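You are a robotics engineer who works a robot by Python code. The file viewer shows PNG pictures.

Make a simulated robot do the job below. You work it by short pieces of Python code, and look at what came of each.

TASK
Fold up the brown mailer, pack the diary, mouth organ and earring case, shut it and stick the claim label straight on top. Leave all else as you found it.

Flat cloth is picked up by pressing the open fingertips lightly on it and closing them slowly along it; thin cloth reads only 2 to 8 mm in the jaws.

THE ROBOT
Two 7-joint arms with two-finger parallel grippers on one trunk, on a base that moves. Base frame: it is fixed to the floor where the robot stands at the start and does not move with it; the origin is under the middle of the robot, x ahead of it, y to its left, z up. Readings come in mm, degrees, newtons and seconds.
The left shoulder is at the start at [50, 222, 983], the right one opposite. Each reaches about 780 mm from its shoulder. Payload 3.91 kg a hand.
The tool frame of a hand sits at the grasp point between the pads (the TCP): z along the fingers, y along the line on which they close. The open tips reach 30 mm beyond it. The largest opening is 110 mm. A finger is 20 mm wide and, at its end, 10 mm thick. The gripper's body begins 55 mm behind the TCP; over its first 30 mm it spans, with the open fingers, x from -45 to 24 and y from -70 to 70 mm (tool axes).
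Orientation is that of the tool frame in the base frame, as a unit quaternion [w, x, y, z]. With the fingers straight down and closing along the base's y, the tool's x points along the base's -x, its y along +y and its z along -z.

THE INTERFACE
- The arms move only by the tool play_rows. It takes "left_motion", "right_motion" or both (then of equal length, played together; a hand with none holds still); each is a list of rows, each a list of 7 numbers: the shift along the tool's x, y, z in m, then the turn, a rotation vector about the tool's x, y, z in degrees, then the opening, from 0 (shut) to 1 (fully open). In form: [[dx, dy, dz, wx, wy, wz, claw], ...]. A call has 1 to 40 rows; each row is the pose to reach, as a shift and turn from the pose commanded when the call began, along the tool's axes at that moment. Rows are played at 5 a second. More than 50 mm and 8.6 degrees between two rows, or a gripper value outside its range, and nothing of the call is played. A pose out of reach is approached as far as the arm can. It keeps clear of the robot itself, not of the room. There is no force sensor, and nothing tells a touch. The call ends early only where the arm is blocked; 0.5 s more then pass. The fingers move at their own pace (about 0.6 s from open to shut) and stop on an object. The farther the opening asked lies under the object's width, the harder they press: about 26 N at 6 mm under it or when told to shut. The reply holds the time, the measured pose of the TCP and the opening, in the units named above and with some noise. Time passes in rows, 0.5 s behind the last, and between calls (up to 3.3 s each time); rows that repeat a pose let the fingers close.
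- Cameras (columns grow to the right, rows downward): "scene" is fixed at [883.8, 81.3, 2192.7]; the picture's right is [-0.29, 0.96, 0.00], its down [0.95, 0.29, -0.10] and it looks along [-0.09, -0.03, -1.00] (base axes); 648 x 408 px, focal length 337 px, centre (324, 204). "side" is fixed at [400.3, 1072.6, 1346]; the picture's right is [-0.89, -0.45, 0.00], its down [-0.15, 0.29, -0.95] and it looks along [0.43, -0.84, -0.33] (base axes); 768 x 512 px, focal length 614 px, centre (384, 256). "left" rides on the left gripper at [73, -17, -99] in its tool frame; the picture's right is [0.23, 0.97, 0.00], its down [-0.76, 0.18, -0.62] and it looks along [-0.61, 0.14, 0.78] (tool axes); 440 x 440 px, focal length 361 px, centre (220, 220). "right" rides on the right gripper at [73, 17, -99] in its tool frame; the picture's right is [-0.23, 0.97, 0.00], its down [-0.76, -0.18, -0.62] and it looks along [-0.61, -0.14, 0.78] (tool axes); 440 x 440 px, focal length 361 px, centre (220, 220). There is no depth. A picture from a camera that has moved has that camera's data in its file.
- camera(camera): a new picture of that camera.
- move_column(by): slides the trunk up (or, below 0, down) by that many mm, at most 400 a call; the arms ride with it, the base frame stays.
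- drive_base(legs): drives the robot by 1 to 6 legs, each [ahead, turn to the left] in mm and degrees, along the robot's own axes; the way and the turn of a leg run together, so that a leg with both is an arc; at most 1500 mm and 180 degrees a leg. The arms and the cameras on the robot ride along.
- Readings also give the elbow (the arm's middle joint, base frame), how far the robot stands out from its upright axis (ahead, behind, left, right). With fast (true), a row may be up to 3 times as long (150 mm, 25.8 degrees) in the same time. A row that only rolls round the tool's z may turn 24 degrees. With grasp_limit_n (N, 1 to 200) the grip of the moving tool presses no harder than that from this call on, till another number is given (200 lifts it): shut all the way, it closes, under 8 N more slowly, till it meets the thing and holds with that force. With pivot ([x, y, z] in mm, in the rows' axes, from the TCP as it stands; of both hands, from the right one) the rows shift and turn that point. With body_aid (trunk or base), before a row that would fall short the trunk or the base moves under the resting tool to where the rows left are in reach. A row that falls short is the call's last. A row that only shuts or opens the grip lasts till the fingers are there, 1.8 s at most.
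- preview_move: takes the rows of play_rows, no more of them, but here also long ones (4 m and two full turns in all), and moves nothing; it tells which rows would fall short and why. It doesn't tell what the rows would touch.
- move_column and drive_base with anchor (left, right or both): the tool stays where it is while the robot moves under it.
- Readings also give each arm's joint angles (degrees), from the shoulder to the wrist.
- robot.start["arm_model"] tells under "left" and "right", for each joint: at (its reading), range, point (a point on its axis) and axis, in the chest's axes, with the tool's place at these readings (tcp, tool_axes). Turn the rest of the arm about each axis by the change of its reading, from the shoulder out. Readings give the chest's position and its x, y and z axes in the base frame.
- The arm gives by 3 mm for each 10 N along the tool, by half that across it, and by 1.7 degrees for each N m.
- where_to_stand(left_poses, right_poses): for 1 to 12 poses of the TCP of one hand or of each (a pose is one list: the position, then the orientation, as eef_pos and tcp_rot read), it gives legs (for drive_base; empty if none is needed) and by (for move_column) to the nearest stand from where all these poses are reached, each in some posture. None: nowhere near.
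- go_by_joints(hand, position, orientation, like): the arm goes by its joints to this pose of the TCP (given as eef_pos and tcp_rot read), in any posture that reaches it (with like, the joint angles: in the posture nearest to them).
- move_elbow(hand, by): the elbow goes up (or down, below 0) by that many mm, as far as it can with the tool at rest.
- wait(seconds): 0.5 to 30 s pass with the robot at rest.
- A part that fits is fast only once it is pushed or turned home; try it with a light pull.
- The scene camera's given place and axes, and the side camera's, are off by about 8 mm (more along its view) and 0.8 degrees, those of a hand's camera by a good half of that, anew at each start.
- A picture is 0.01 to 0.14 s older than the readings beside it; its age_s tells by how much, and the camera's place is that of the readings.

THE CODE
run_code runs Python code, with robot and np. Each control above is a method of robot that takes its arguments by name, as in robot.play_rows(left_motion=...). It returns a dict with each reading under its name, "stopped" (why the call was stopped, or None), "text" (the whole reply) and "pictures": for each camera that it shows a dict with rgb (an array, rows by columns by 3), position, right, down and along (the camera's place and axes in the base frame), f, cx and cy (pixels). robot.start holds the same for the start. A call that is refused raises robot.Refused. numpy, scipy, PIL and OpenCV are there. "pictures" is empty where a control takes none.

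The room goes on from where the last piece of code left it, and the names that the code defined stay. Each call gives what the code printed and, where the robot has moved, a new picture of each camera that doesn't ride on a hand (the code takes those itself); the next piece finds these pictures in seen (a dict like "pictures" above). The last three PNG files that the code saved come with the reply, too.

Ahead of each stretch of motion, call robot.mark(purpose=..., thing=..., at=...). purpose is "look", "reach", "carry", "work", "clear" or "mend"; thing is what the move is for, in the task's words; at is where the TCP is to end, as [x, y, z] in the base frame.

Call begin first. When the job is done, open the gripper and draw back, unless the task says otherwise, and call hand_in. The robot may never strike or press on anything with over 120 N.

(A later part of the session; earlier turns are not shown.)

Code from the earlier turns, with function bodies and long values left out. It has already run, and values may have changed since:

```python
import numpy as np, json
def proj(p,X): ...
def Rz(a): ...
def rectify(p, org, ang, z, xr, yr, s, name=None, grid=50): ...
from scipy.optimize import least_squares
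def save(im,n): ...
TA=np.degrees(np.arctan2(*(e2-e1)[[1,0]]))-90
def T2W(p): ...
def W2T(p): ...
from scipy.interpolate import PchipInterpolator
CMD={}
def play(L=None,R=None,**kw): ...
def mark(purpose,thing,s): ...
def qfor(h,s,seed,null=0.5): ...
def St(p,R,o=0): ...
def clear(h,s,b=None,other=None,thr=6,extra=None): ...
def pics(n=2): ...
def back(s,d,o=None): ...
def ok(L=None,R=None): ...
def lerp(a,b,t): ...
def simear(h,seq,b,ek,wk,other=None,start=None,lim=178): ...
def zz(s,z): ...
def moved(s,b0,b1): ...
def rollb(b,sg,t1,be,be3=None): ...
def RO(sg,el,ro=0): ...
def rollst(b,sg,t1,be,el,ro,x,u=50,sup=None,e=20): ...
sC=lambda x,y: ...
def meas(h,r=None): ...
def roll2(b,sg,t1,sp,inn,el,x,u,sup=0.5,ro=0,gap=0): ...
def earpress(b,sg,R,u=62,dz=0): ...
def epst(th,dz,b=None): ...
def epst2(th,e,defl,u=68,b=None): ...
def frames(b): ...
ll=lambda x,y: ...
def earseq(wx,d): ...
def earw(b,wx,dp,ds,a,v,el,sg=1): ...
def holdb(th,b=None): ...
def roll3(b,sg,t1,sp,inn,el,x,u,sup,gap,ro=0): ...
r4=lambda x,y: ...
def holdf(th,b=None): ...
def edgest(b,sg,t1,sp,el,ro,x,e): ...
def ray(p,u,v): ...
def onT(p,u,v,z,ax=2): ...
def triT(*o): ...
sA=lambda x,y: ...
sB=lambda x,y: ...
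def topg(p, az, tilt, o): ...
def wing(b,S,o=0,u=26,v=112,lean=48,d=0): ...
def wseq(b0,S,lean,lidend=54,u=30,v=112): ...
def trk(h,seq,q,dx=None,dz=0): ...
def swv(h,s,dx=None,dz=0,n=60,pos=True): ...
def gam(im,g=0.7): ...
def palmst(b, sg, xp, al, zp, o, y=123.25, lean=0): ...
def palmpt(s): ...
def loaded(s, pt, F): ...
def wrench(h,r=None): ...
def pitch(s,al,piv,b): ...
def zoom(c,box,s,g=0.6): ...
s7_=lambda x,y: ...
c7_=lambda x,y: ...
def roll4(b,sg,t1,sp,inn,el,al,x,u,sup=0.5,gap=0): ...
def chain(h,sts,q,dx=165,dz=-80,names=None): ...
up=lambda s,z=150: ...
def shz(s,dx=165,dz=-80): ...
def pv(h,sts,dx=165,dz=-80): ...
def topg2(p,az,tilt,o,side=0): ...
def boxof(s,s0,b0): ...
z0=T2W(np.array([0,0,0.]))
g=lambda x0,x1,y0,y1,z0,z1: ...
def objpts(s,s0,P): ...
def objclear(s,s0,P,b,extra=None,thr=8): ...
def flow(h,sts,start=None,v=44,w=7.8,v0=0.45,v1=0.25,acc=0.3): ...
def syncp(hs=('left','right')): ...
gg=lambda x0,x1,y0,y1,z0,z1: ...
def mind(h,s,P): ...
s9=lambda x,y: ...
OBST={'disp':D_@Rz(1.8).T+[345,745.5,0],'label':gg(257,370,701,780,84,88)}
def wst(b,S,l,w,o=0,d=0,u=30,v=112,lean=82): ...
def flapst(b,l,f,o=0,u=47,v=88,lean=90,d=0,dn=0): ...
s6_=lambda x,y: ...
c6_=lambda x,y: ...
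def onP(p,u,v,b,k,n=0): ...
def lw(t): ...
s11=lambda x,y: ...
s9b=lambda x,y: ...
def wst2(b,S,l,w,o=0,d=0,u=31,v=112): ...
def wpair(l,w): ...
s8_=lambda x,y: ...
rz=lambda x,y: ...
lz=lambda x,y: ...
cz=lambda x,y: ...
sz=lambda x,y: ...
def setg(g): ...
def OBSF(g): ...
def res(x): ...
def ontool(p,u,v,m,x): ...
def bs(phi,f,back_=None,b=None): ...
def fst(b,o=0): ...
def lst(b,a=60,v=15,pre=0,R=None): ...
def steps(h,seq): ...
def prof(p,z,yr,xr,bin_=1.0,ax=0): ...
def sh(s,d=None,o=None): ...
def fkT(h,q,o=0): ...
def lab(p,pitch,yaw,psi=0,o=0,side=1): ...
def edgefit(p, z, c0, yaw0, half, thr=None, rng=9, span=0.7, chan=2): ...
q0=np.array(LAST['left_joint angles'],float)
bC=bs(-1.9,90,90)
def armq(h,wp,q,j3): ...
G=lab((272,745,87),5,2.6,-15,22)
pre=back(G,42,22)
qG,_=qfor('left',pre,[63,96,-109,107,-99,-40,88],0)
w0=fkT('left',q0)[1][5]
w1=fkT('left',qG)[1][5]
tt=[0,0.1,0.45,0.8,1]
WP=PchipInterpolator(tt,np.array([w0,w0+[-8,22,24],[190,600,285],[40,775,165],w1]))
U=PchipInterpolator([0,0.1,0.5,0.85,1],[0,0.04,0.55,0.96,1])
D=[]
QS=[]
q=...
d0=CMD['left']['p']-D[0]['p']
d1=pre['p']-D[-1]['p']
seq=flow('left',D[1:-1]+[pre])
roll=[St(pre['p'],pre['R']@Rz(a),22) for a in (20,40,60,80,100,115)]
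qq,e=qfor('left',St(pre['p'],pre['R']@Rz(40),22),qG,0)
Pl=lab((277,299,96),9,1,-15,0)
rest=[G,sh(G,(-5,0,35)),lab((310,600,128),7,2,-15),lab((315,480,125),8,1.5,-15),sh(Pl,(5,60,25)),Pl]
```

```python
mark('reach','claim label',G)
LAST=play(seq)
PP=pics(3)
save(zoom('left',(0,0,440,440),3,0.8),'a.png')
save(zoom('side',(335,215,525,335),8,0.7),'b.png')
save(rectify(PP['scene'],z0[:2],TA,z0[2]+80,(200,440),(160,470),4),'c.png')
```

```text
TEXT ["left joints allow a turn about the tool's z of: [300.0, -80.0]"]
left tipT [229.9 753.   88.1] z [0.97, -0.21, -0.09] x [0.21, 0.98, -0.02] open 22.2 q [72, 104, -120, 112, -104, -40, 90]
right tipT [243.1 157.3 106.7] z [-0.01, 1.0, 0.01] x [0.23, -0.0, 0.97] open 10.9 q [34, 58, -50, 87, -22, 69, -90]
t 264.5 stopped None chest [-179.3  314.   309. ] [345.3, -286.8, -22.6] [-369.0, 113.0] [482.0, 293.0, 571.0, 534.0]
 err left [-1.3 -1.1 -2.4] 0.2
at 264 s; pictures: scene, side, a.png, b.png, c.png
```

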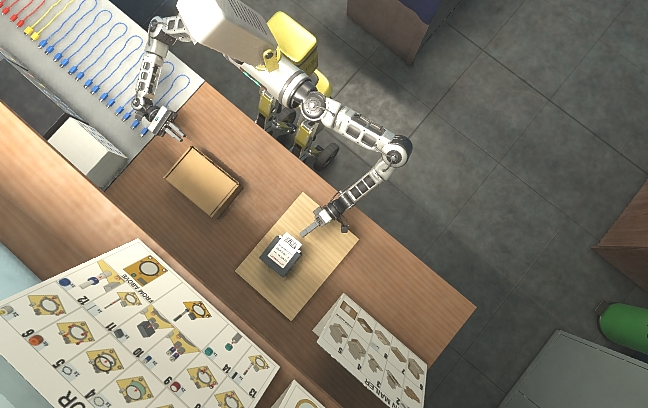

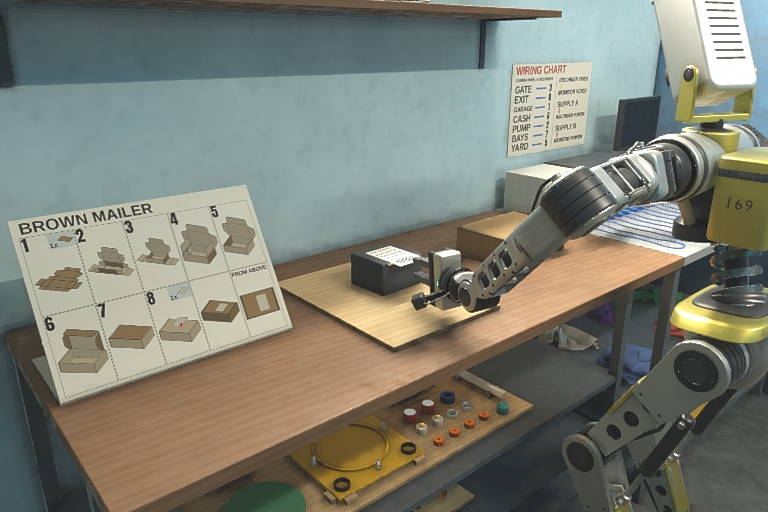

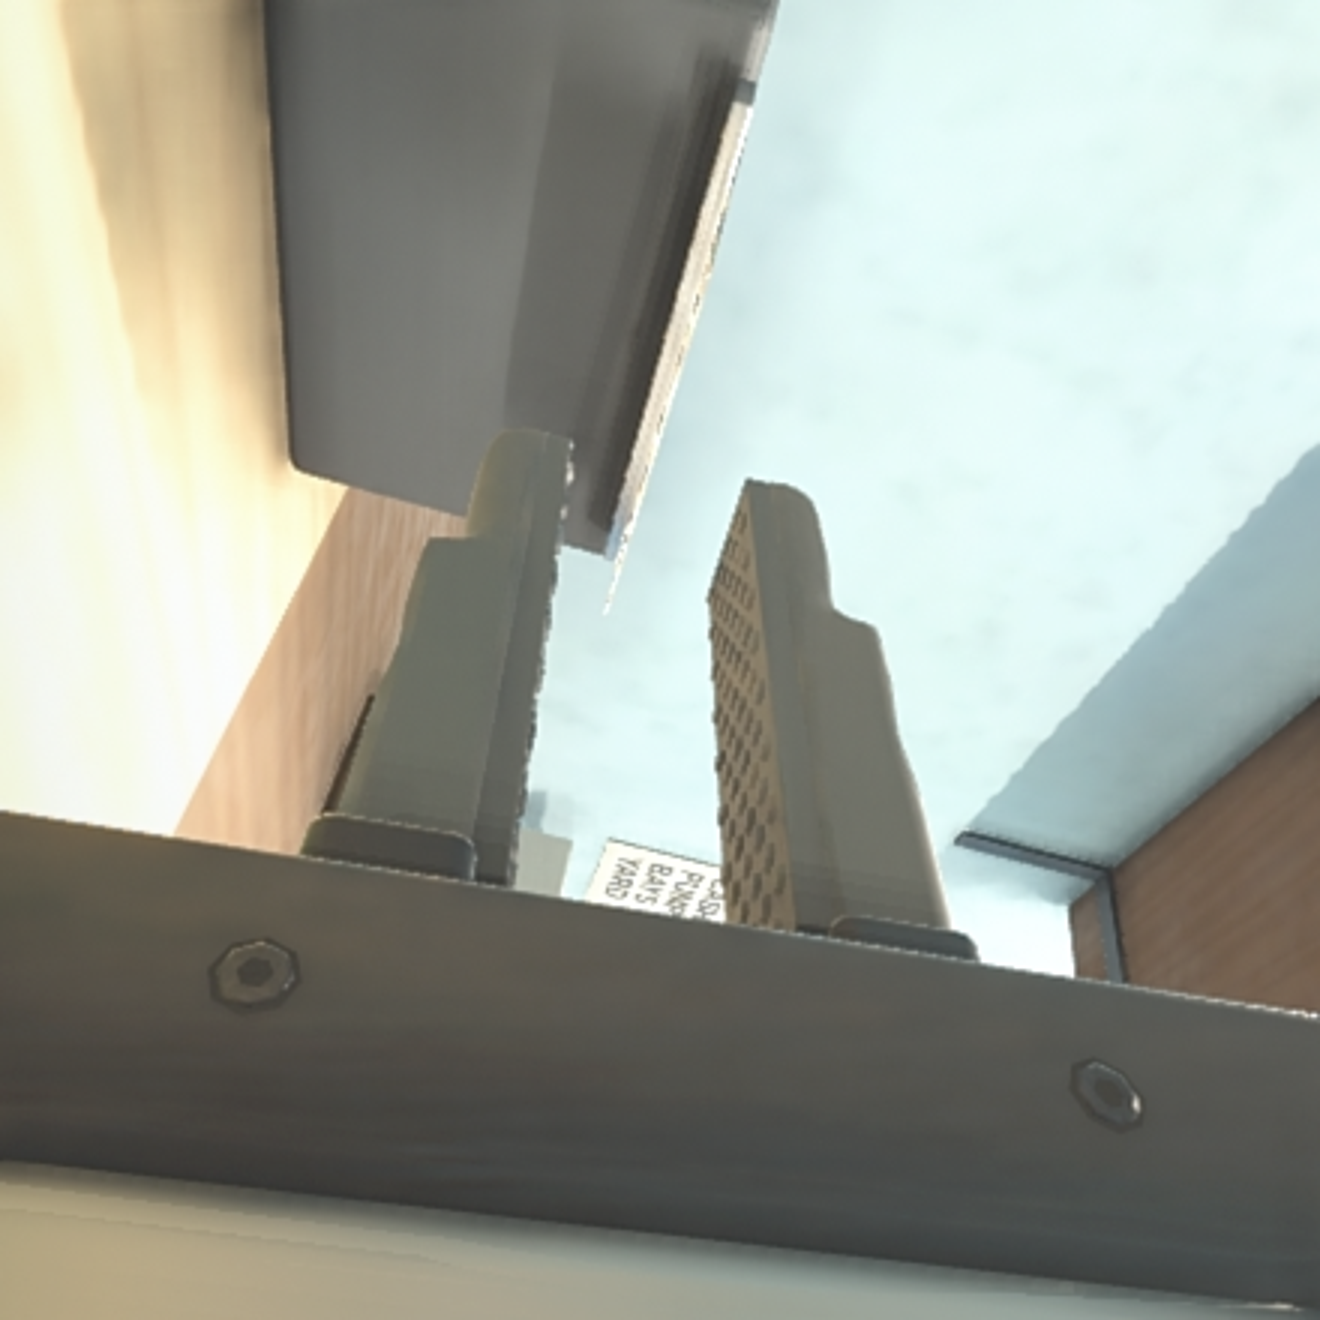

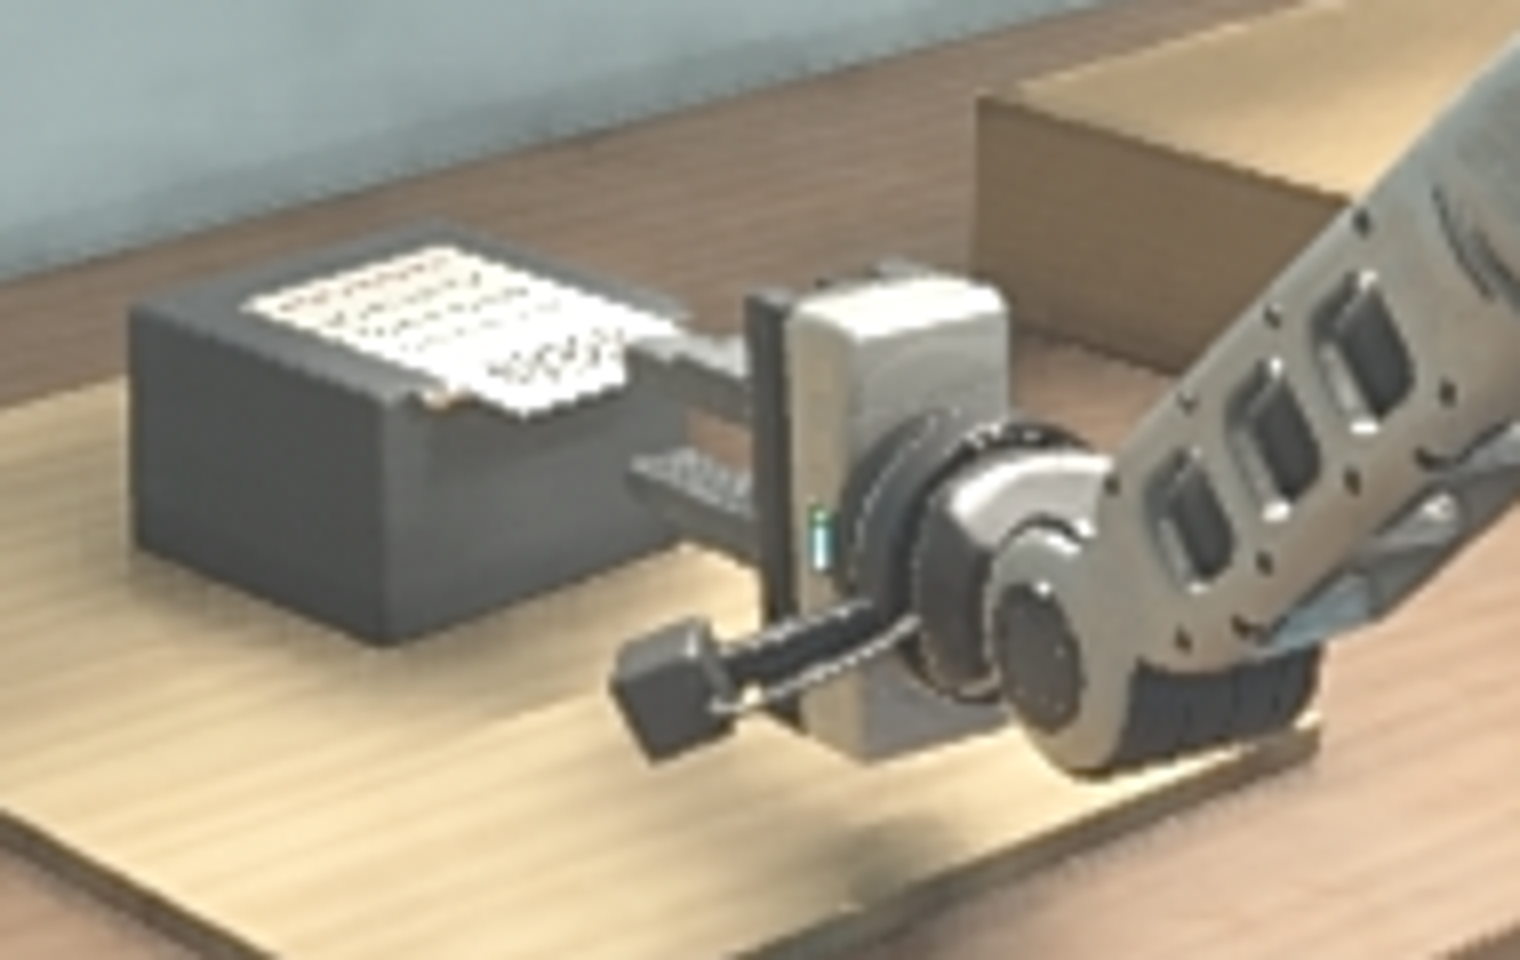

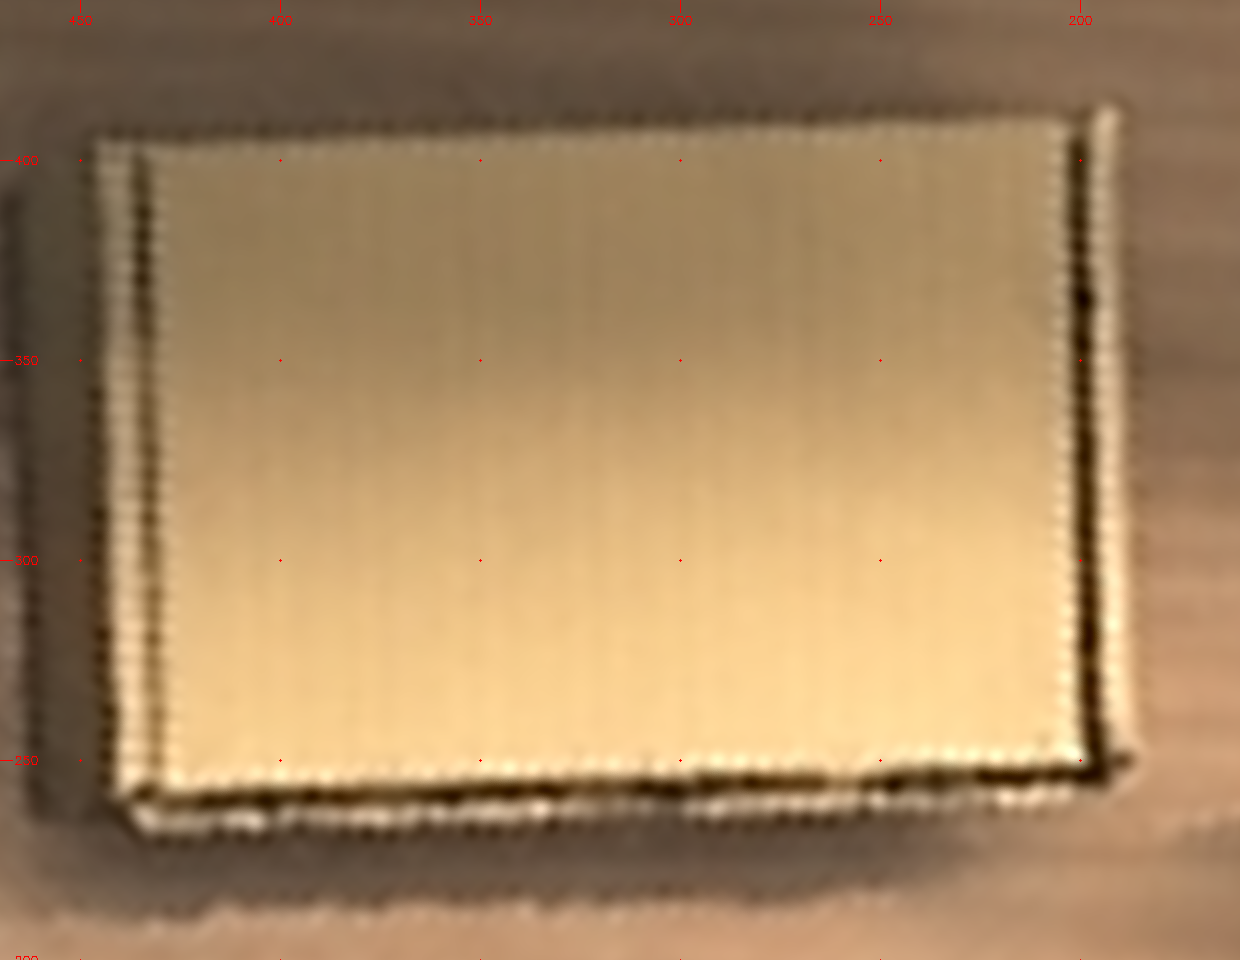

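```python
save(np.hstack([zoom('left',(215,0,275,80),12,1.3),np.pad(zoom('left',(180,140,240,220),12,1.3),((0,0),(0,0),(0,0)))]),'a.png')
pl=PP['left'];print(W2T(pl['position']),meas('left')['p'])
for nm,(u,v),xy in (('FR',(607/3,612/3),(255.4,702.8)),('FL',(748/3,105/3),(252.6,779.8))):
    uv=proj(PP['scene'],T2W([*xy,85]));print(nm,triT((PP['scene'],*uv),(pl,u,v)))
for X in ([255.4,702.8,85],[252.6,779.8,85],[370,706,85],[367.5,783.5,85]): print(X,proj(pl,T2W(X)).round(1))
m=meas('left')
for c in ([10,11,0],[10,-11,0],[-10,11,0]): print(c,(proj(pl,T2W(m['p']+m['R']@c))*3).round(0))
```

```text
[119.4 853.4  81.4] [229.9 753.   88.1]
FR (array([254.7, 702.8,  88.7]), [0.7, 0.7])
FL (array([255.6, 787.5,  87.2]), [8.2, 8.2])
[255.4, 702.8, 85] [196.4 200.1]
[252.6, 779.8, 85] [231.6  78.8]
[370, 706, 85] [224.6  88.2]
[367.5, 783.5, 85] [256.4 -25.7]
[10, 11, 0] [744. 458.]
[10, -11, 0] [581. 421.]
[-10, 11, 0] [704. 579.]
at 264 s; pictures: a.png
```

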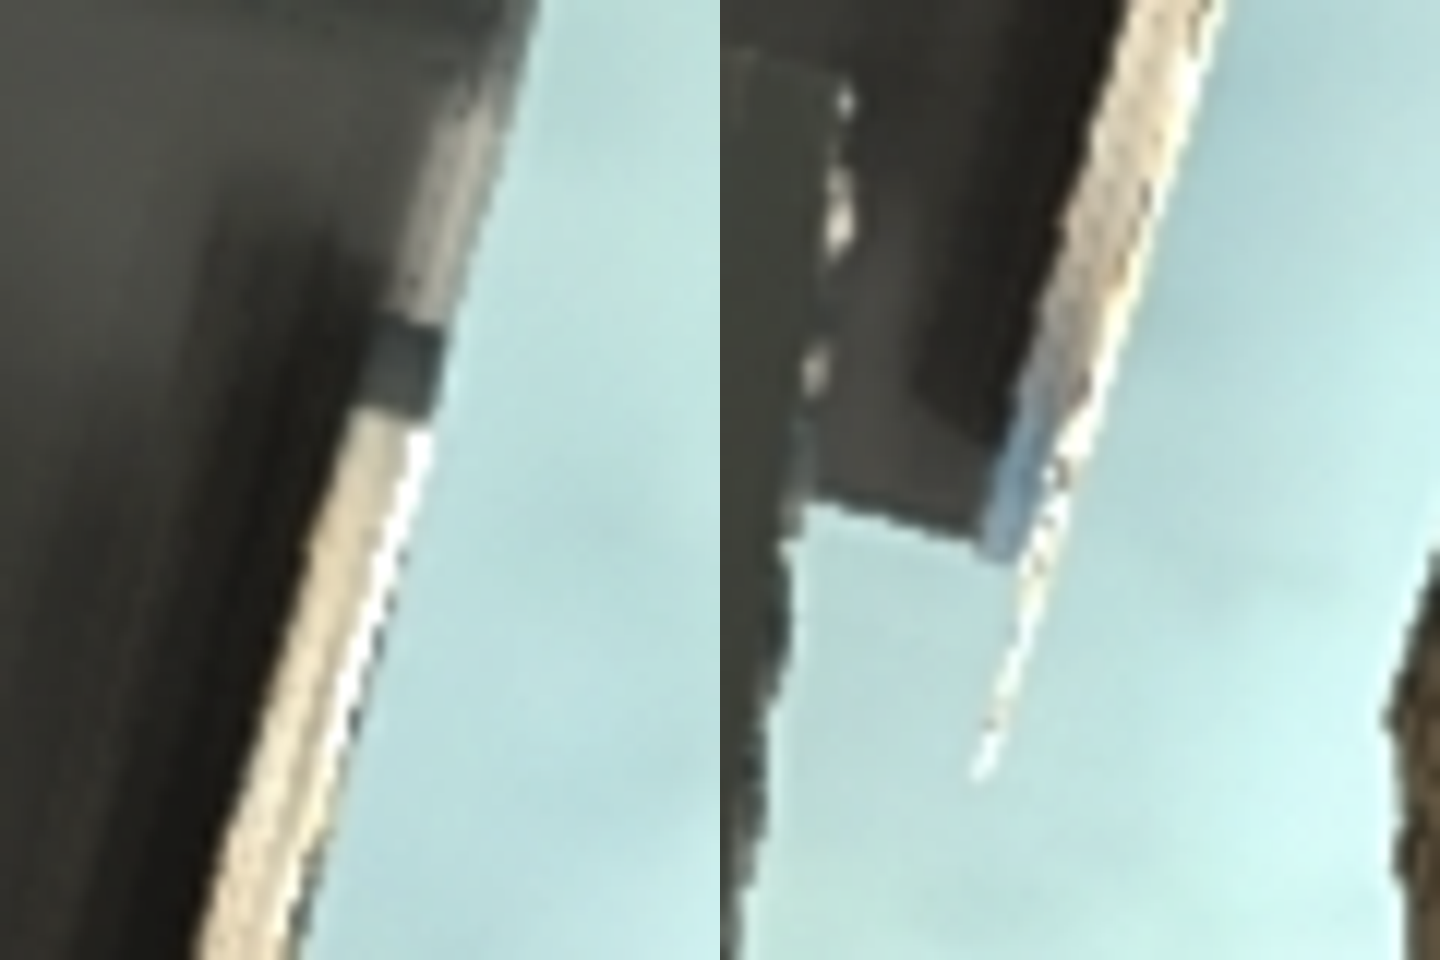

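```python
print(onT(pl,203.3,186.7-5,690,1).round(1))
G=lab((268.5,741,88.5),5,2.6,-15,16)
seq=flow('left',[G],v=20)
mark('reach','claim label',G)
LAST=play(seq)
PP=pics(3);print(meas('left')['p'],meas('left',robot.camera(camera='left'))['p'] if False else '')
save(zoom('left',(120,60,330,300),5,1.0),'a.png')
save(zoom('side',(335,215,485,335),8,0.7),'b.png')
save(rectify(PP['scene'],z0[:2],TA,z0[2]+87,(200,420),(660,830),5),'c.png')
```

```text
[283.7 690.   86.7]
TEXT ["left joints allow a turn about the tool's z of: [250.0, -80.0]"]
left tipT [265.8 740.   87.6] z [0.97, -0.21, -0.09] x [0.21, 0.98, -0.02] open 15.8 q [73, 97, -118, 110, -96, -38, 84]
right tipT [243.1 157.3 106.7] z [-0.01, 1.0, 0.01] x [0.23, -0.0, 0.97] open 10.9 q [34, 58, -50, 87, -22, 69, -90]
t 265.8 stopped None chest [-179.3  314.   309. ] [345.3, -286.7, -22.6] [-369.0, 113.0] [482.0, 293.0, 575.0, 534.0]
 err left [-2.7 -1.  -0.9] 0.3
[265.8 740.   87.6]
at 266 s; pictures: scene, side, a.png, b.png, c.png
```

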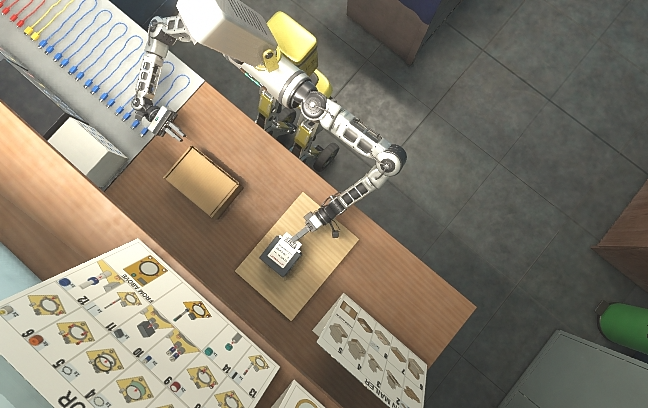

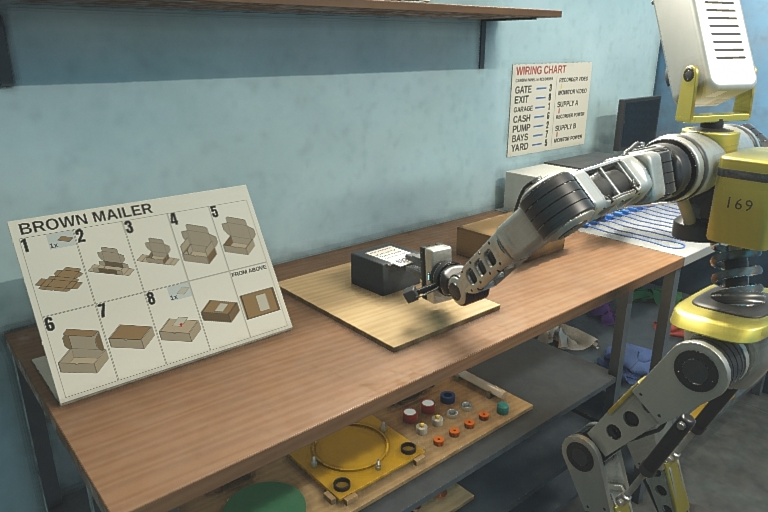

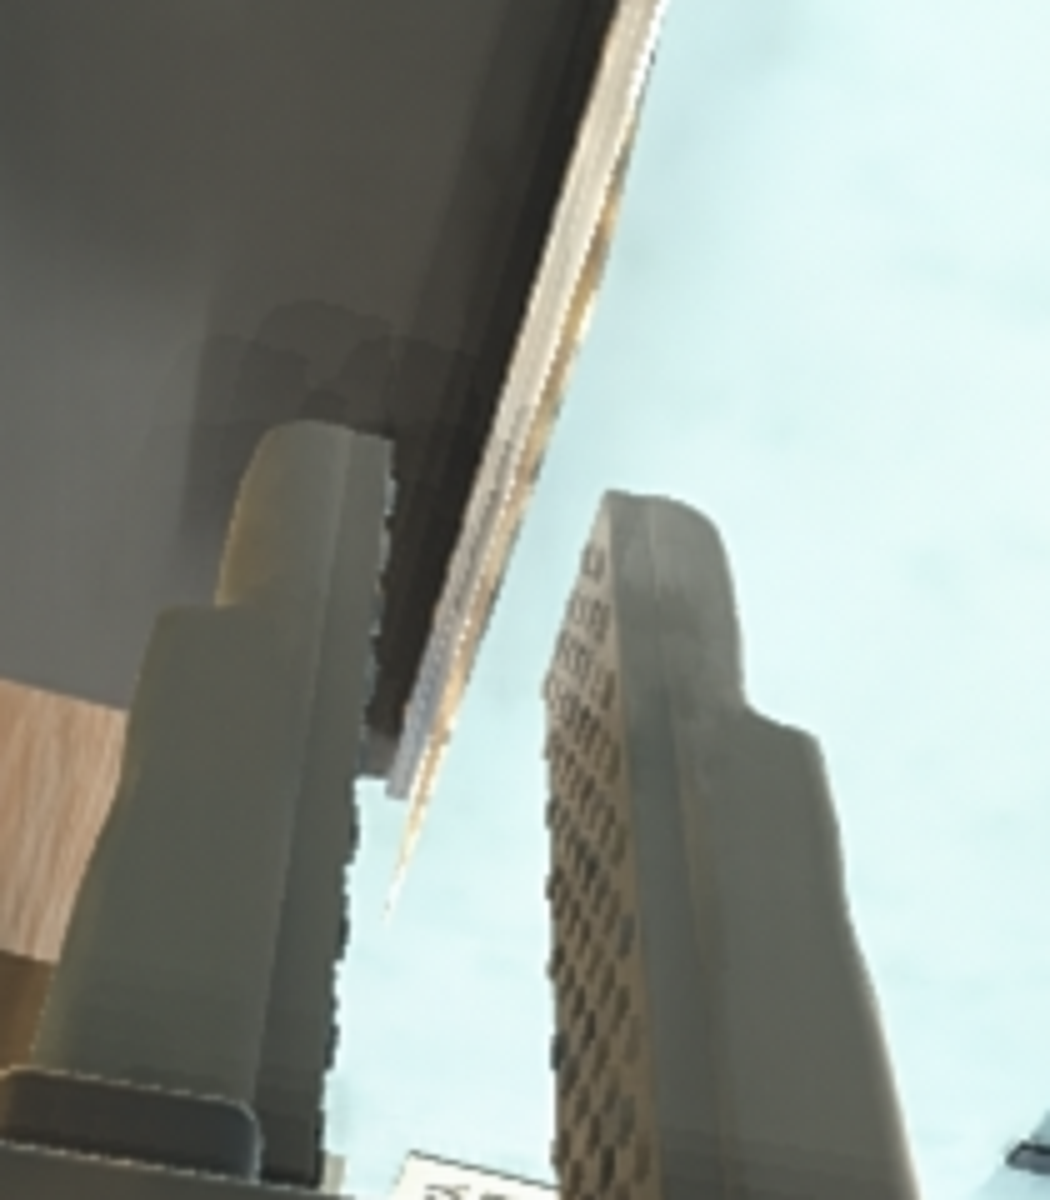

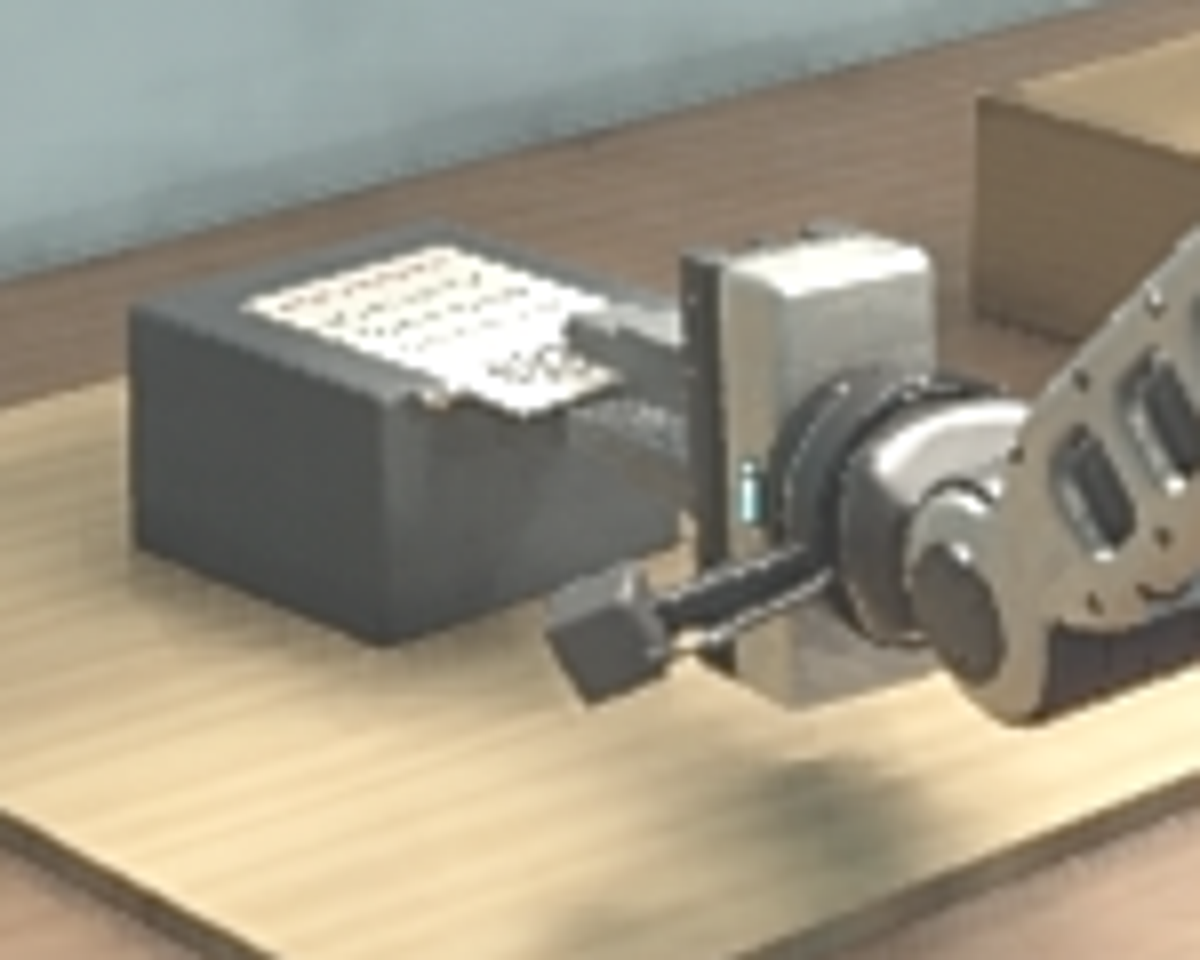

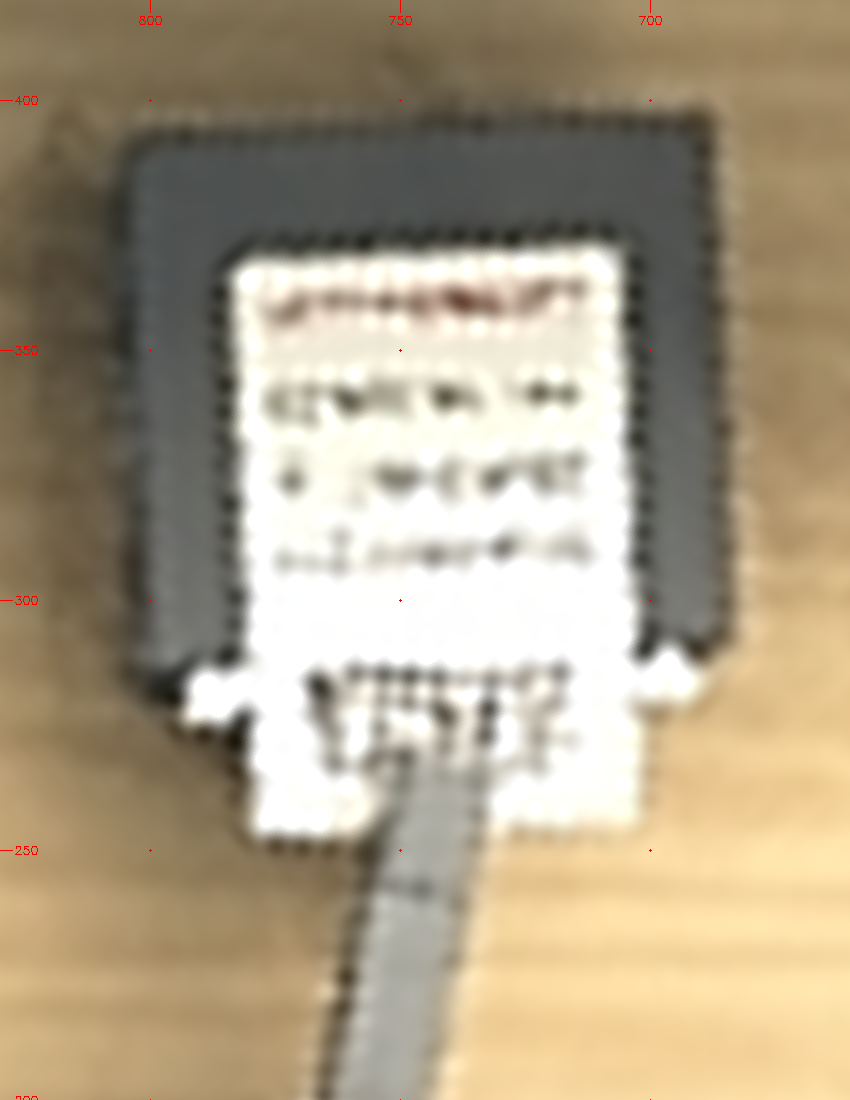

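```python
g1=sh(CMD['left'],(1.0,0,1.3),9);g2=sh(g1,None,0)
mark('reach','claim label',g2)
LAST=play([g1,g2])
PP=pics(3);print(meas('left')['p'],LAST['left_opening'])
save(zoom('left',(120,0,330,300),4,1.0),'a.png')
save(zoom('side',(335,215,485,335),8,0.7),'b.png')
save(rectify(PP['scene'],z0[:2],TA,z0[2]+87,(200,420),(660,830),5),'c.png')
print(edgefit(PP['scene'],87,np.array([311.5,743]),2.6,(57.5,38.5)))
```

```text
TEXT ["left joints allow a turn about the tool's z of: [250.0, -80.0]"]
left tipT [267.7 740.4  91.1] z [0.98, -0.21, -0.08] x [0.21, 0.98, -0.02] open 0.4 q [73, 97, -118, 110, -96, -38, 84]
right tipT [241.9 158.6 107.2] z [-0.01, 1.0, 0.01] x [0.23, -0.0, 0.97] open 10.9 q [34, 58, -50, 87, -22, 69, -90]
t 266.3 stopped None chest [-179.5  313.4  308.7] [345.2, -286.7, -22.6] [-369.0, 113.0] [482.0, 293.0, 575.0, 534.0]
 err left [-1.8 -0.6  1.3] 0.6
[267.7 740.4  91.1] 0.4
{'far': (np.float64(58.0), np.float64(2.77), 28, np.float64(0.19)), 'near': (np.float64(57.0), np.float64(1.97), 15, np.float64(0.46)), 'left': (np.float64(38.3), np.float64(2.1), 22, np.float64(0.26)), 'right': (np.float64(39.2), np.float64(2.7), 23, np.float64(0.31))}
at 266 s; pictures: scene, side, a.png, b.png, c.png
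```

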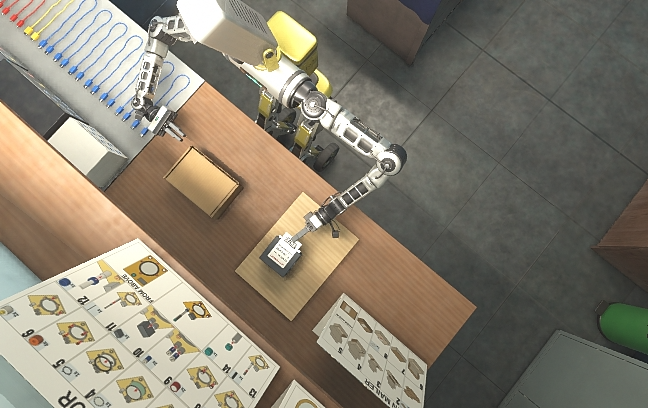

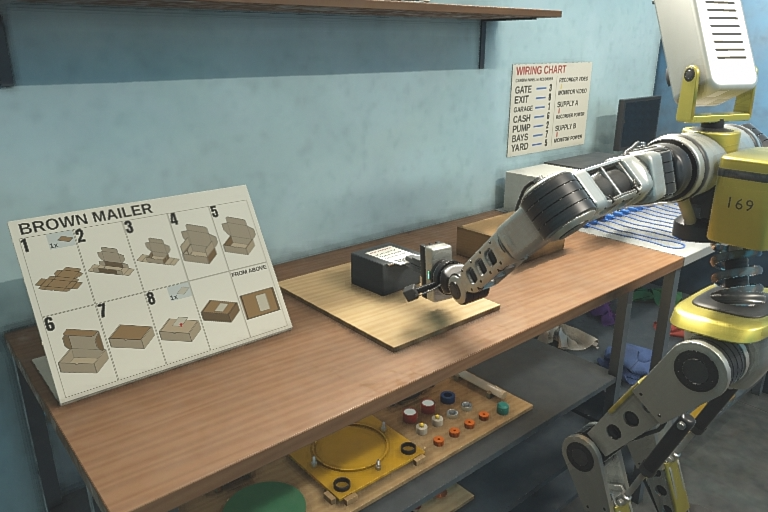

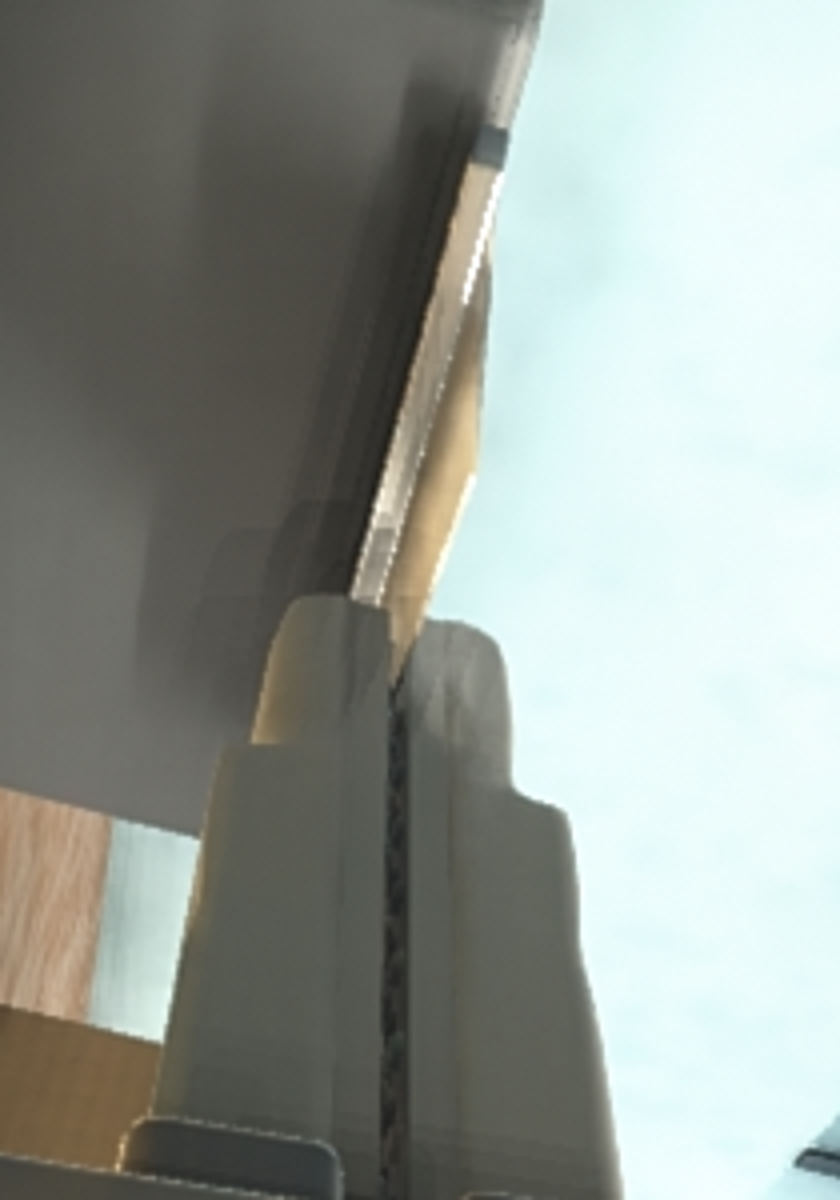

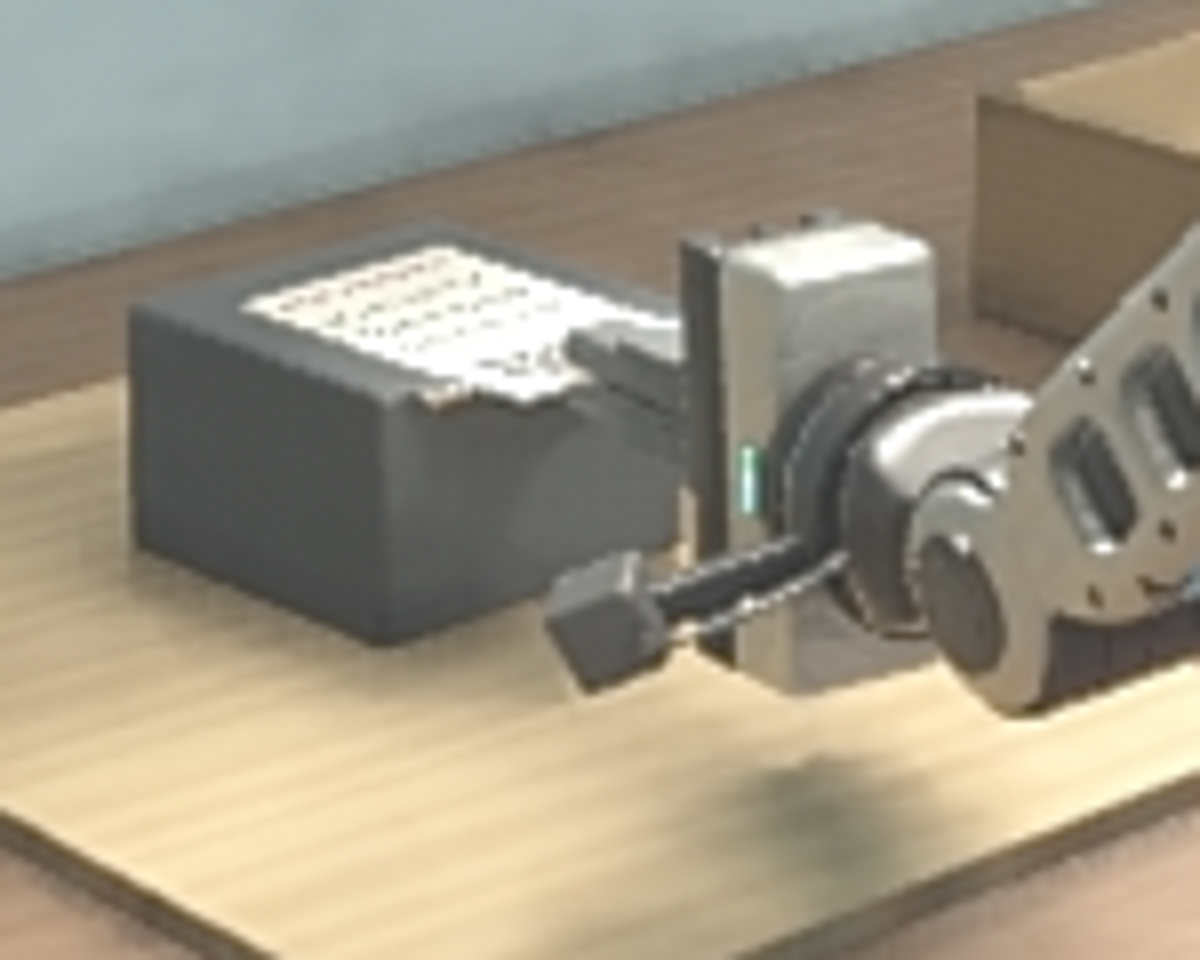

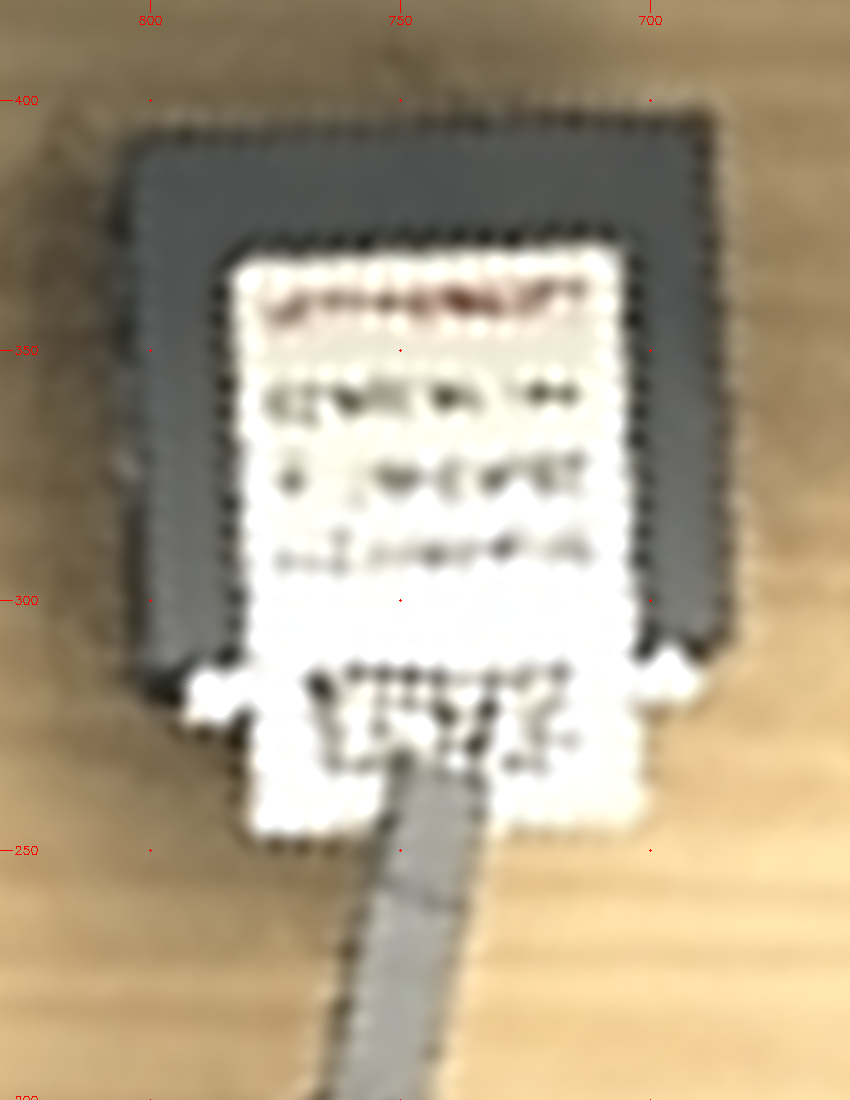

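```python
GL=meas('left');g0=CMD['left']
seq=[sh(g0,(0.3,0,3)),sh(g0,(1,0,7.5)),sh(g0,(1.8,0,12.5)),sh(g0,(2.5,0,17))]
mark('carry','claim label',seq[-1])
LAST=play(seq)
PP=pics(3);print(wrench('left'),LAST['left_opening'])
save(zoom('left',(0,0,440,300),3,1.0),'a.png')
save(zoom('side',(335,215,485,335),8,0.7),'b.png')
save(rectify(PP['scene'],z0[:2],TA,z0[2]+87,(200,420),(660,830),5),'c.png')
```

```text
TEXT ["left joints allow a turn about the tool's z of: [260.0, -80.0]"]
left tipT [271.5 740.7 105.5] z [0.97, -0.21, -0.08] x [0.21, 0.98, -0.02] open 0.3 q [74, 99, -116, 112, -97, -34, 85]
right tipT [242.4 157.9 107.5] z [-0.01, 1.0, 0.01] x [0.23, -0.0, 0.97] open 10.9 q [34, 58, -50, 87, -22, 69, -90]
t 267.6 stopped None chest [-179.6  313.5  309.4] [345.3, -286.8, -22.6] [-369.0, 113.0] [483.0, 293.0, 575.0, 534.0]
 err left [-0.5 -0.3 -1.3] 0.3
(array([3., 3., 9.]), array([ 0.1, -0. , -0.2])) 0.3
at 268 s; pictures: scene, side, a.png, b.png, c.png
```

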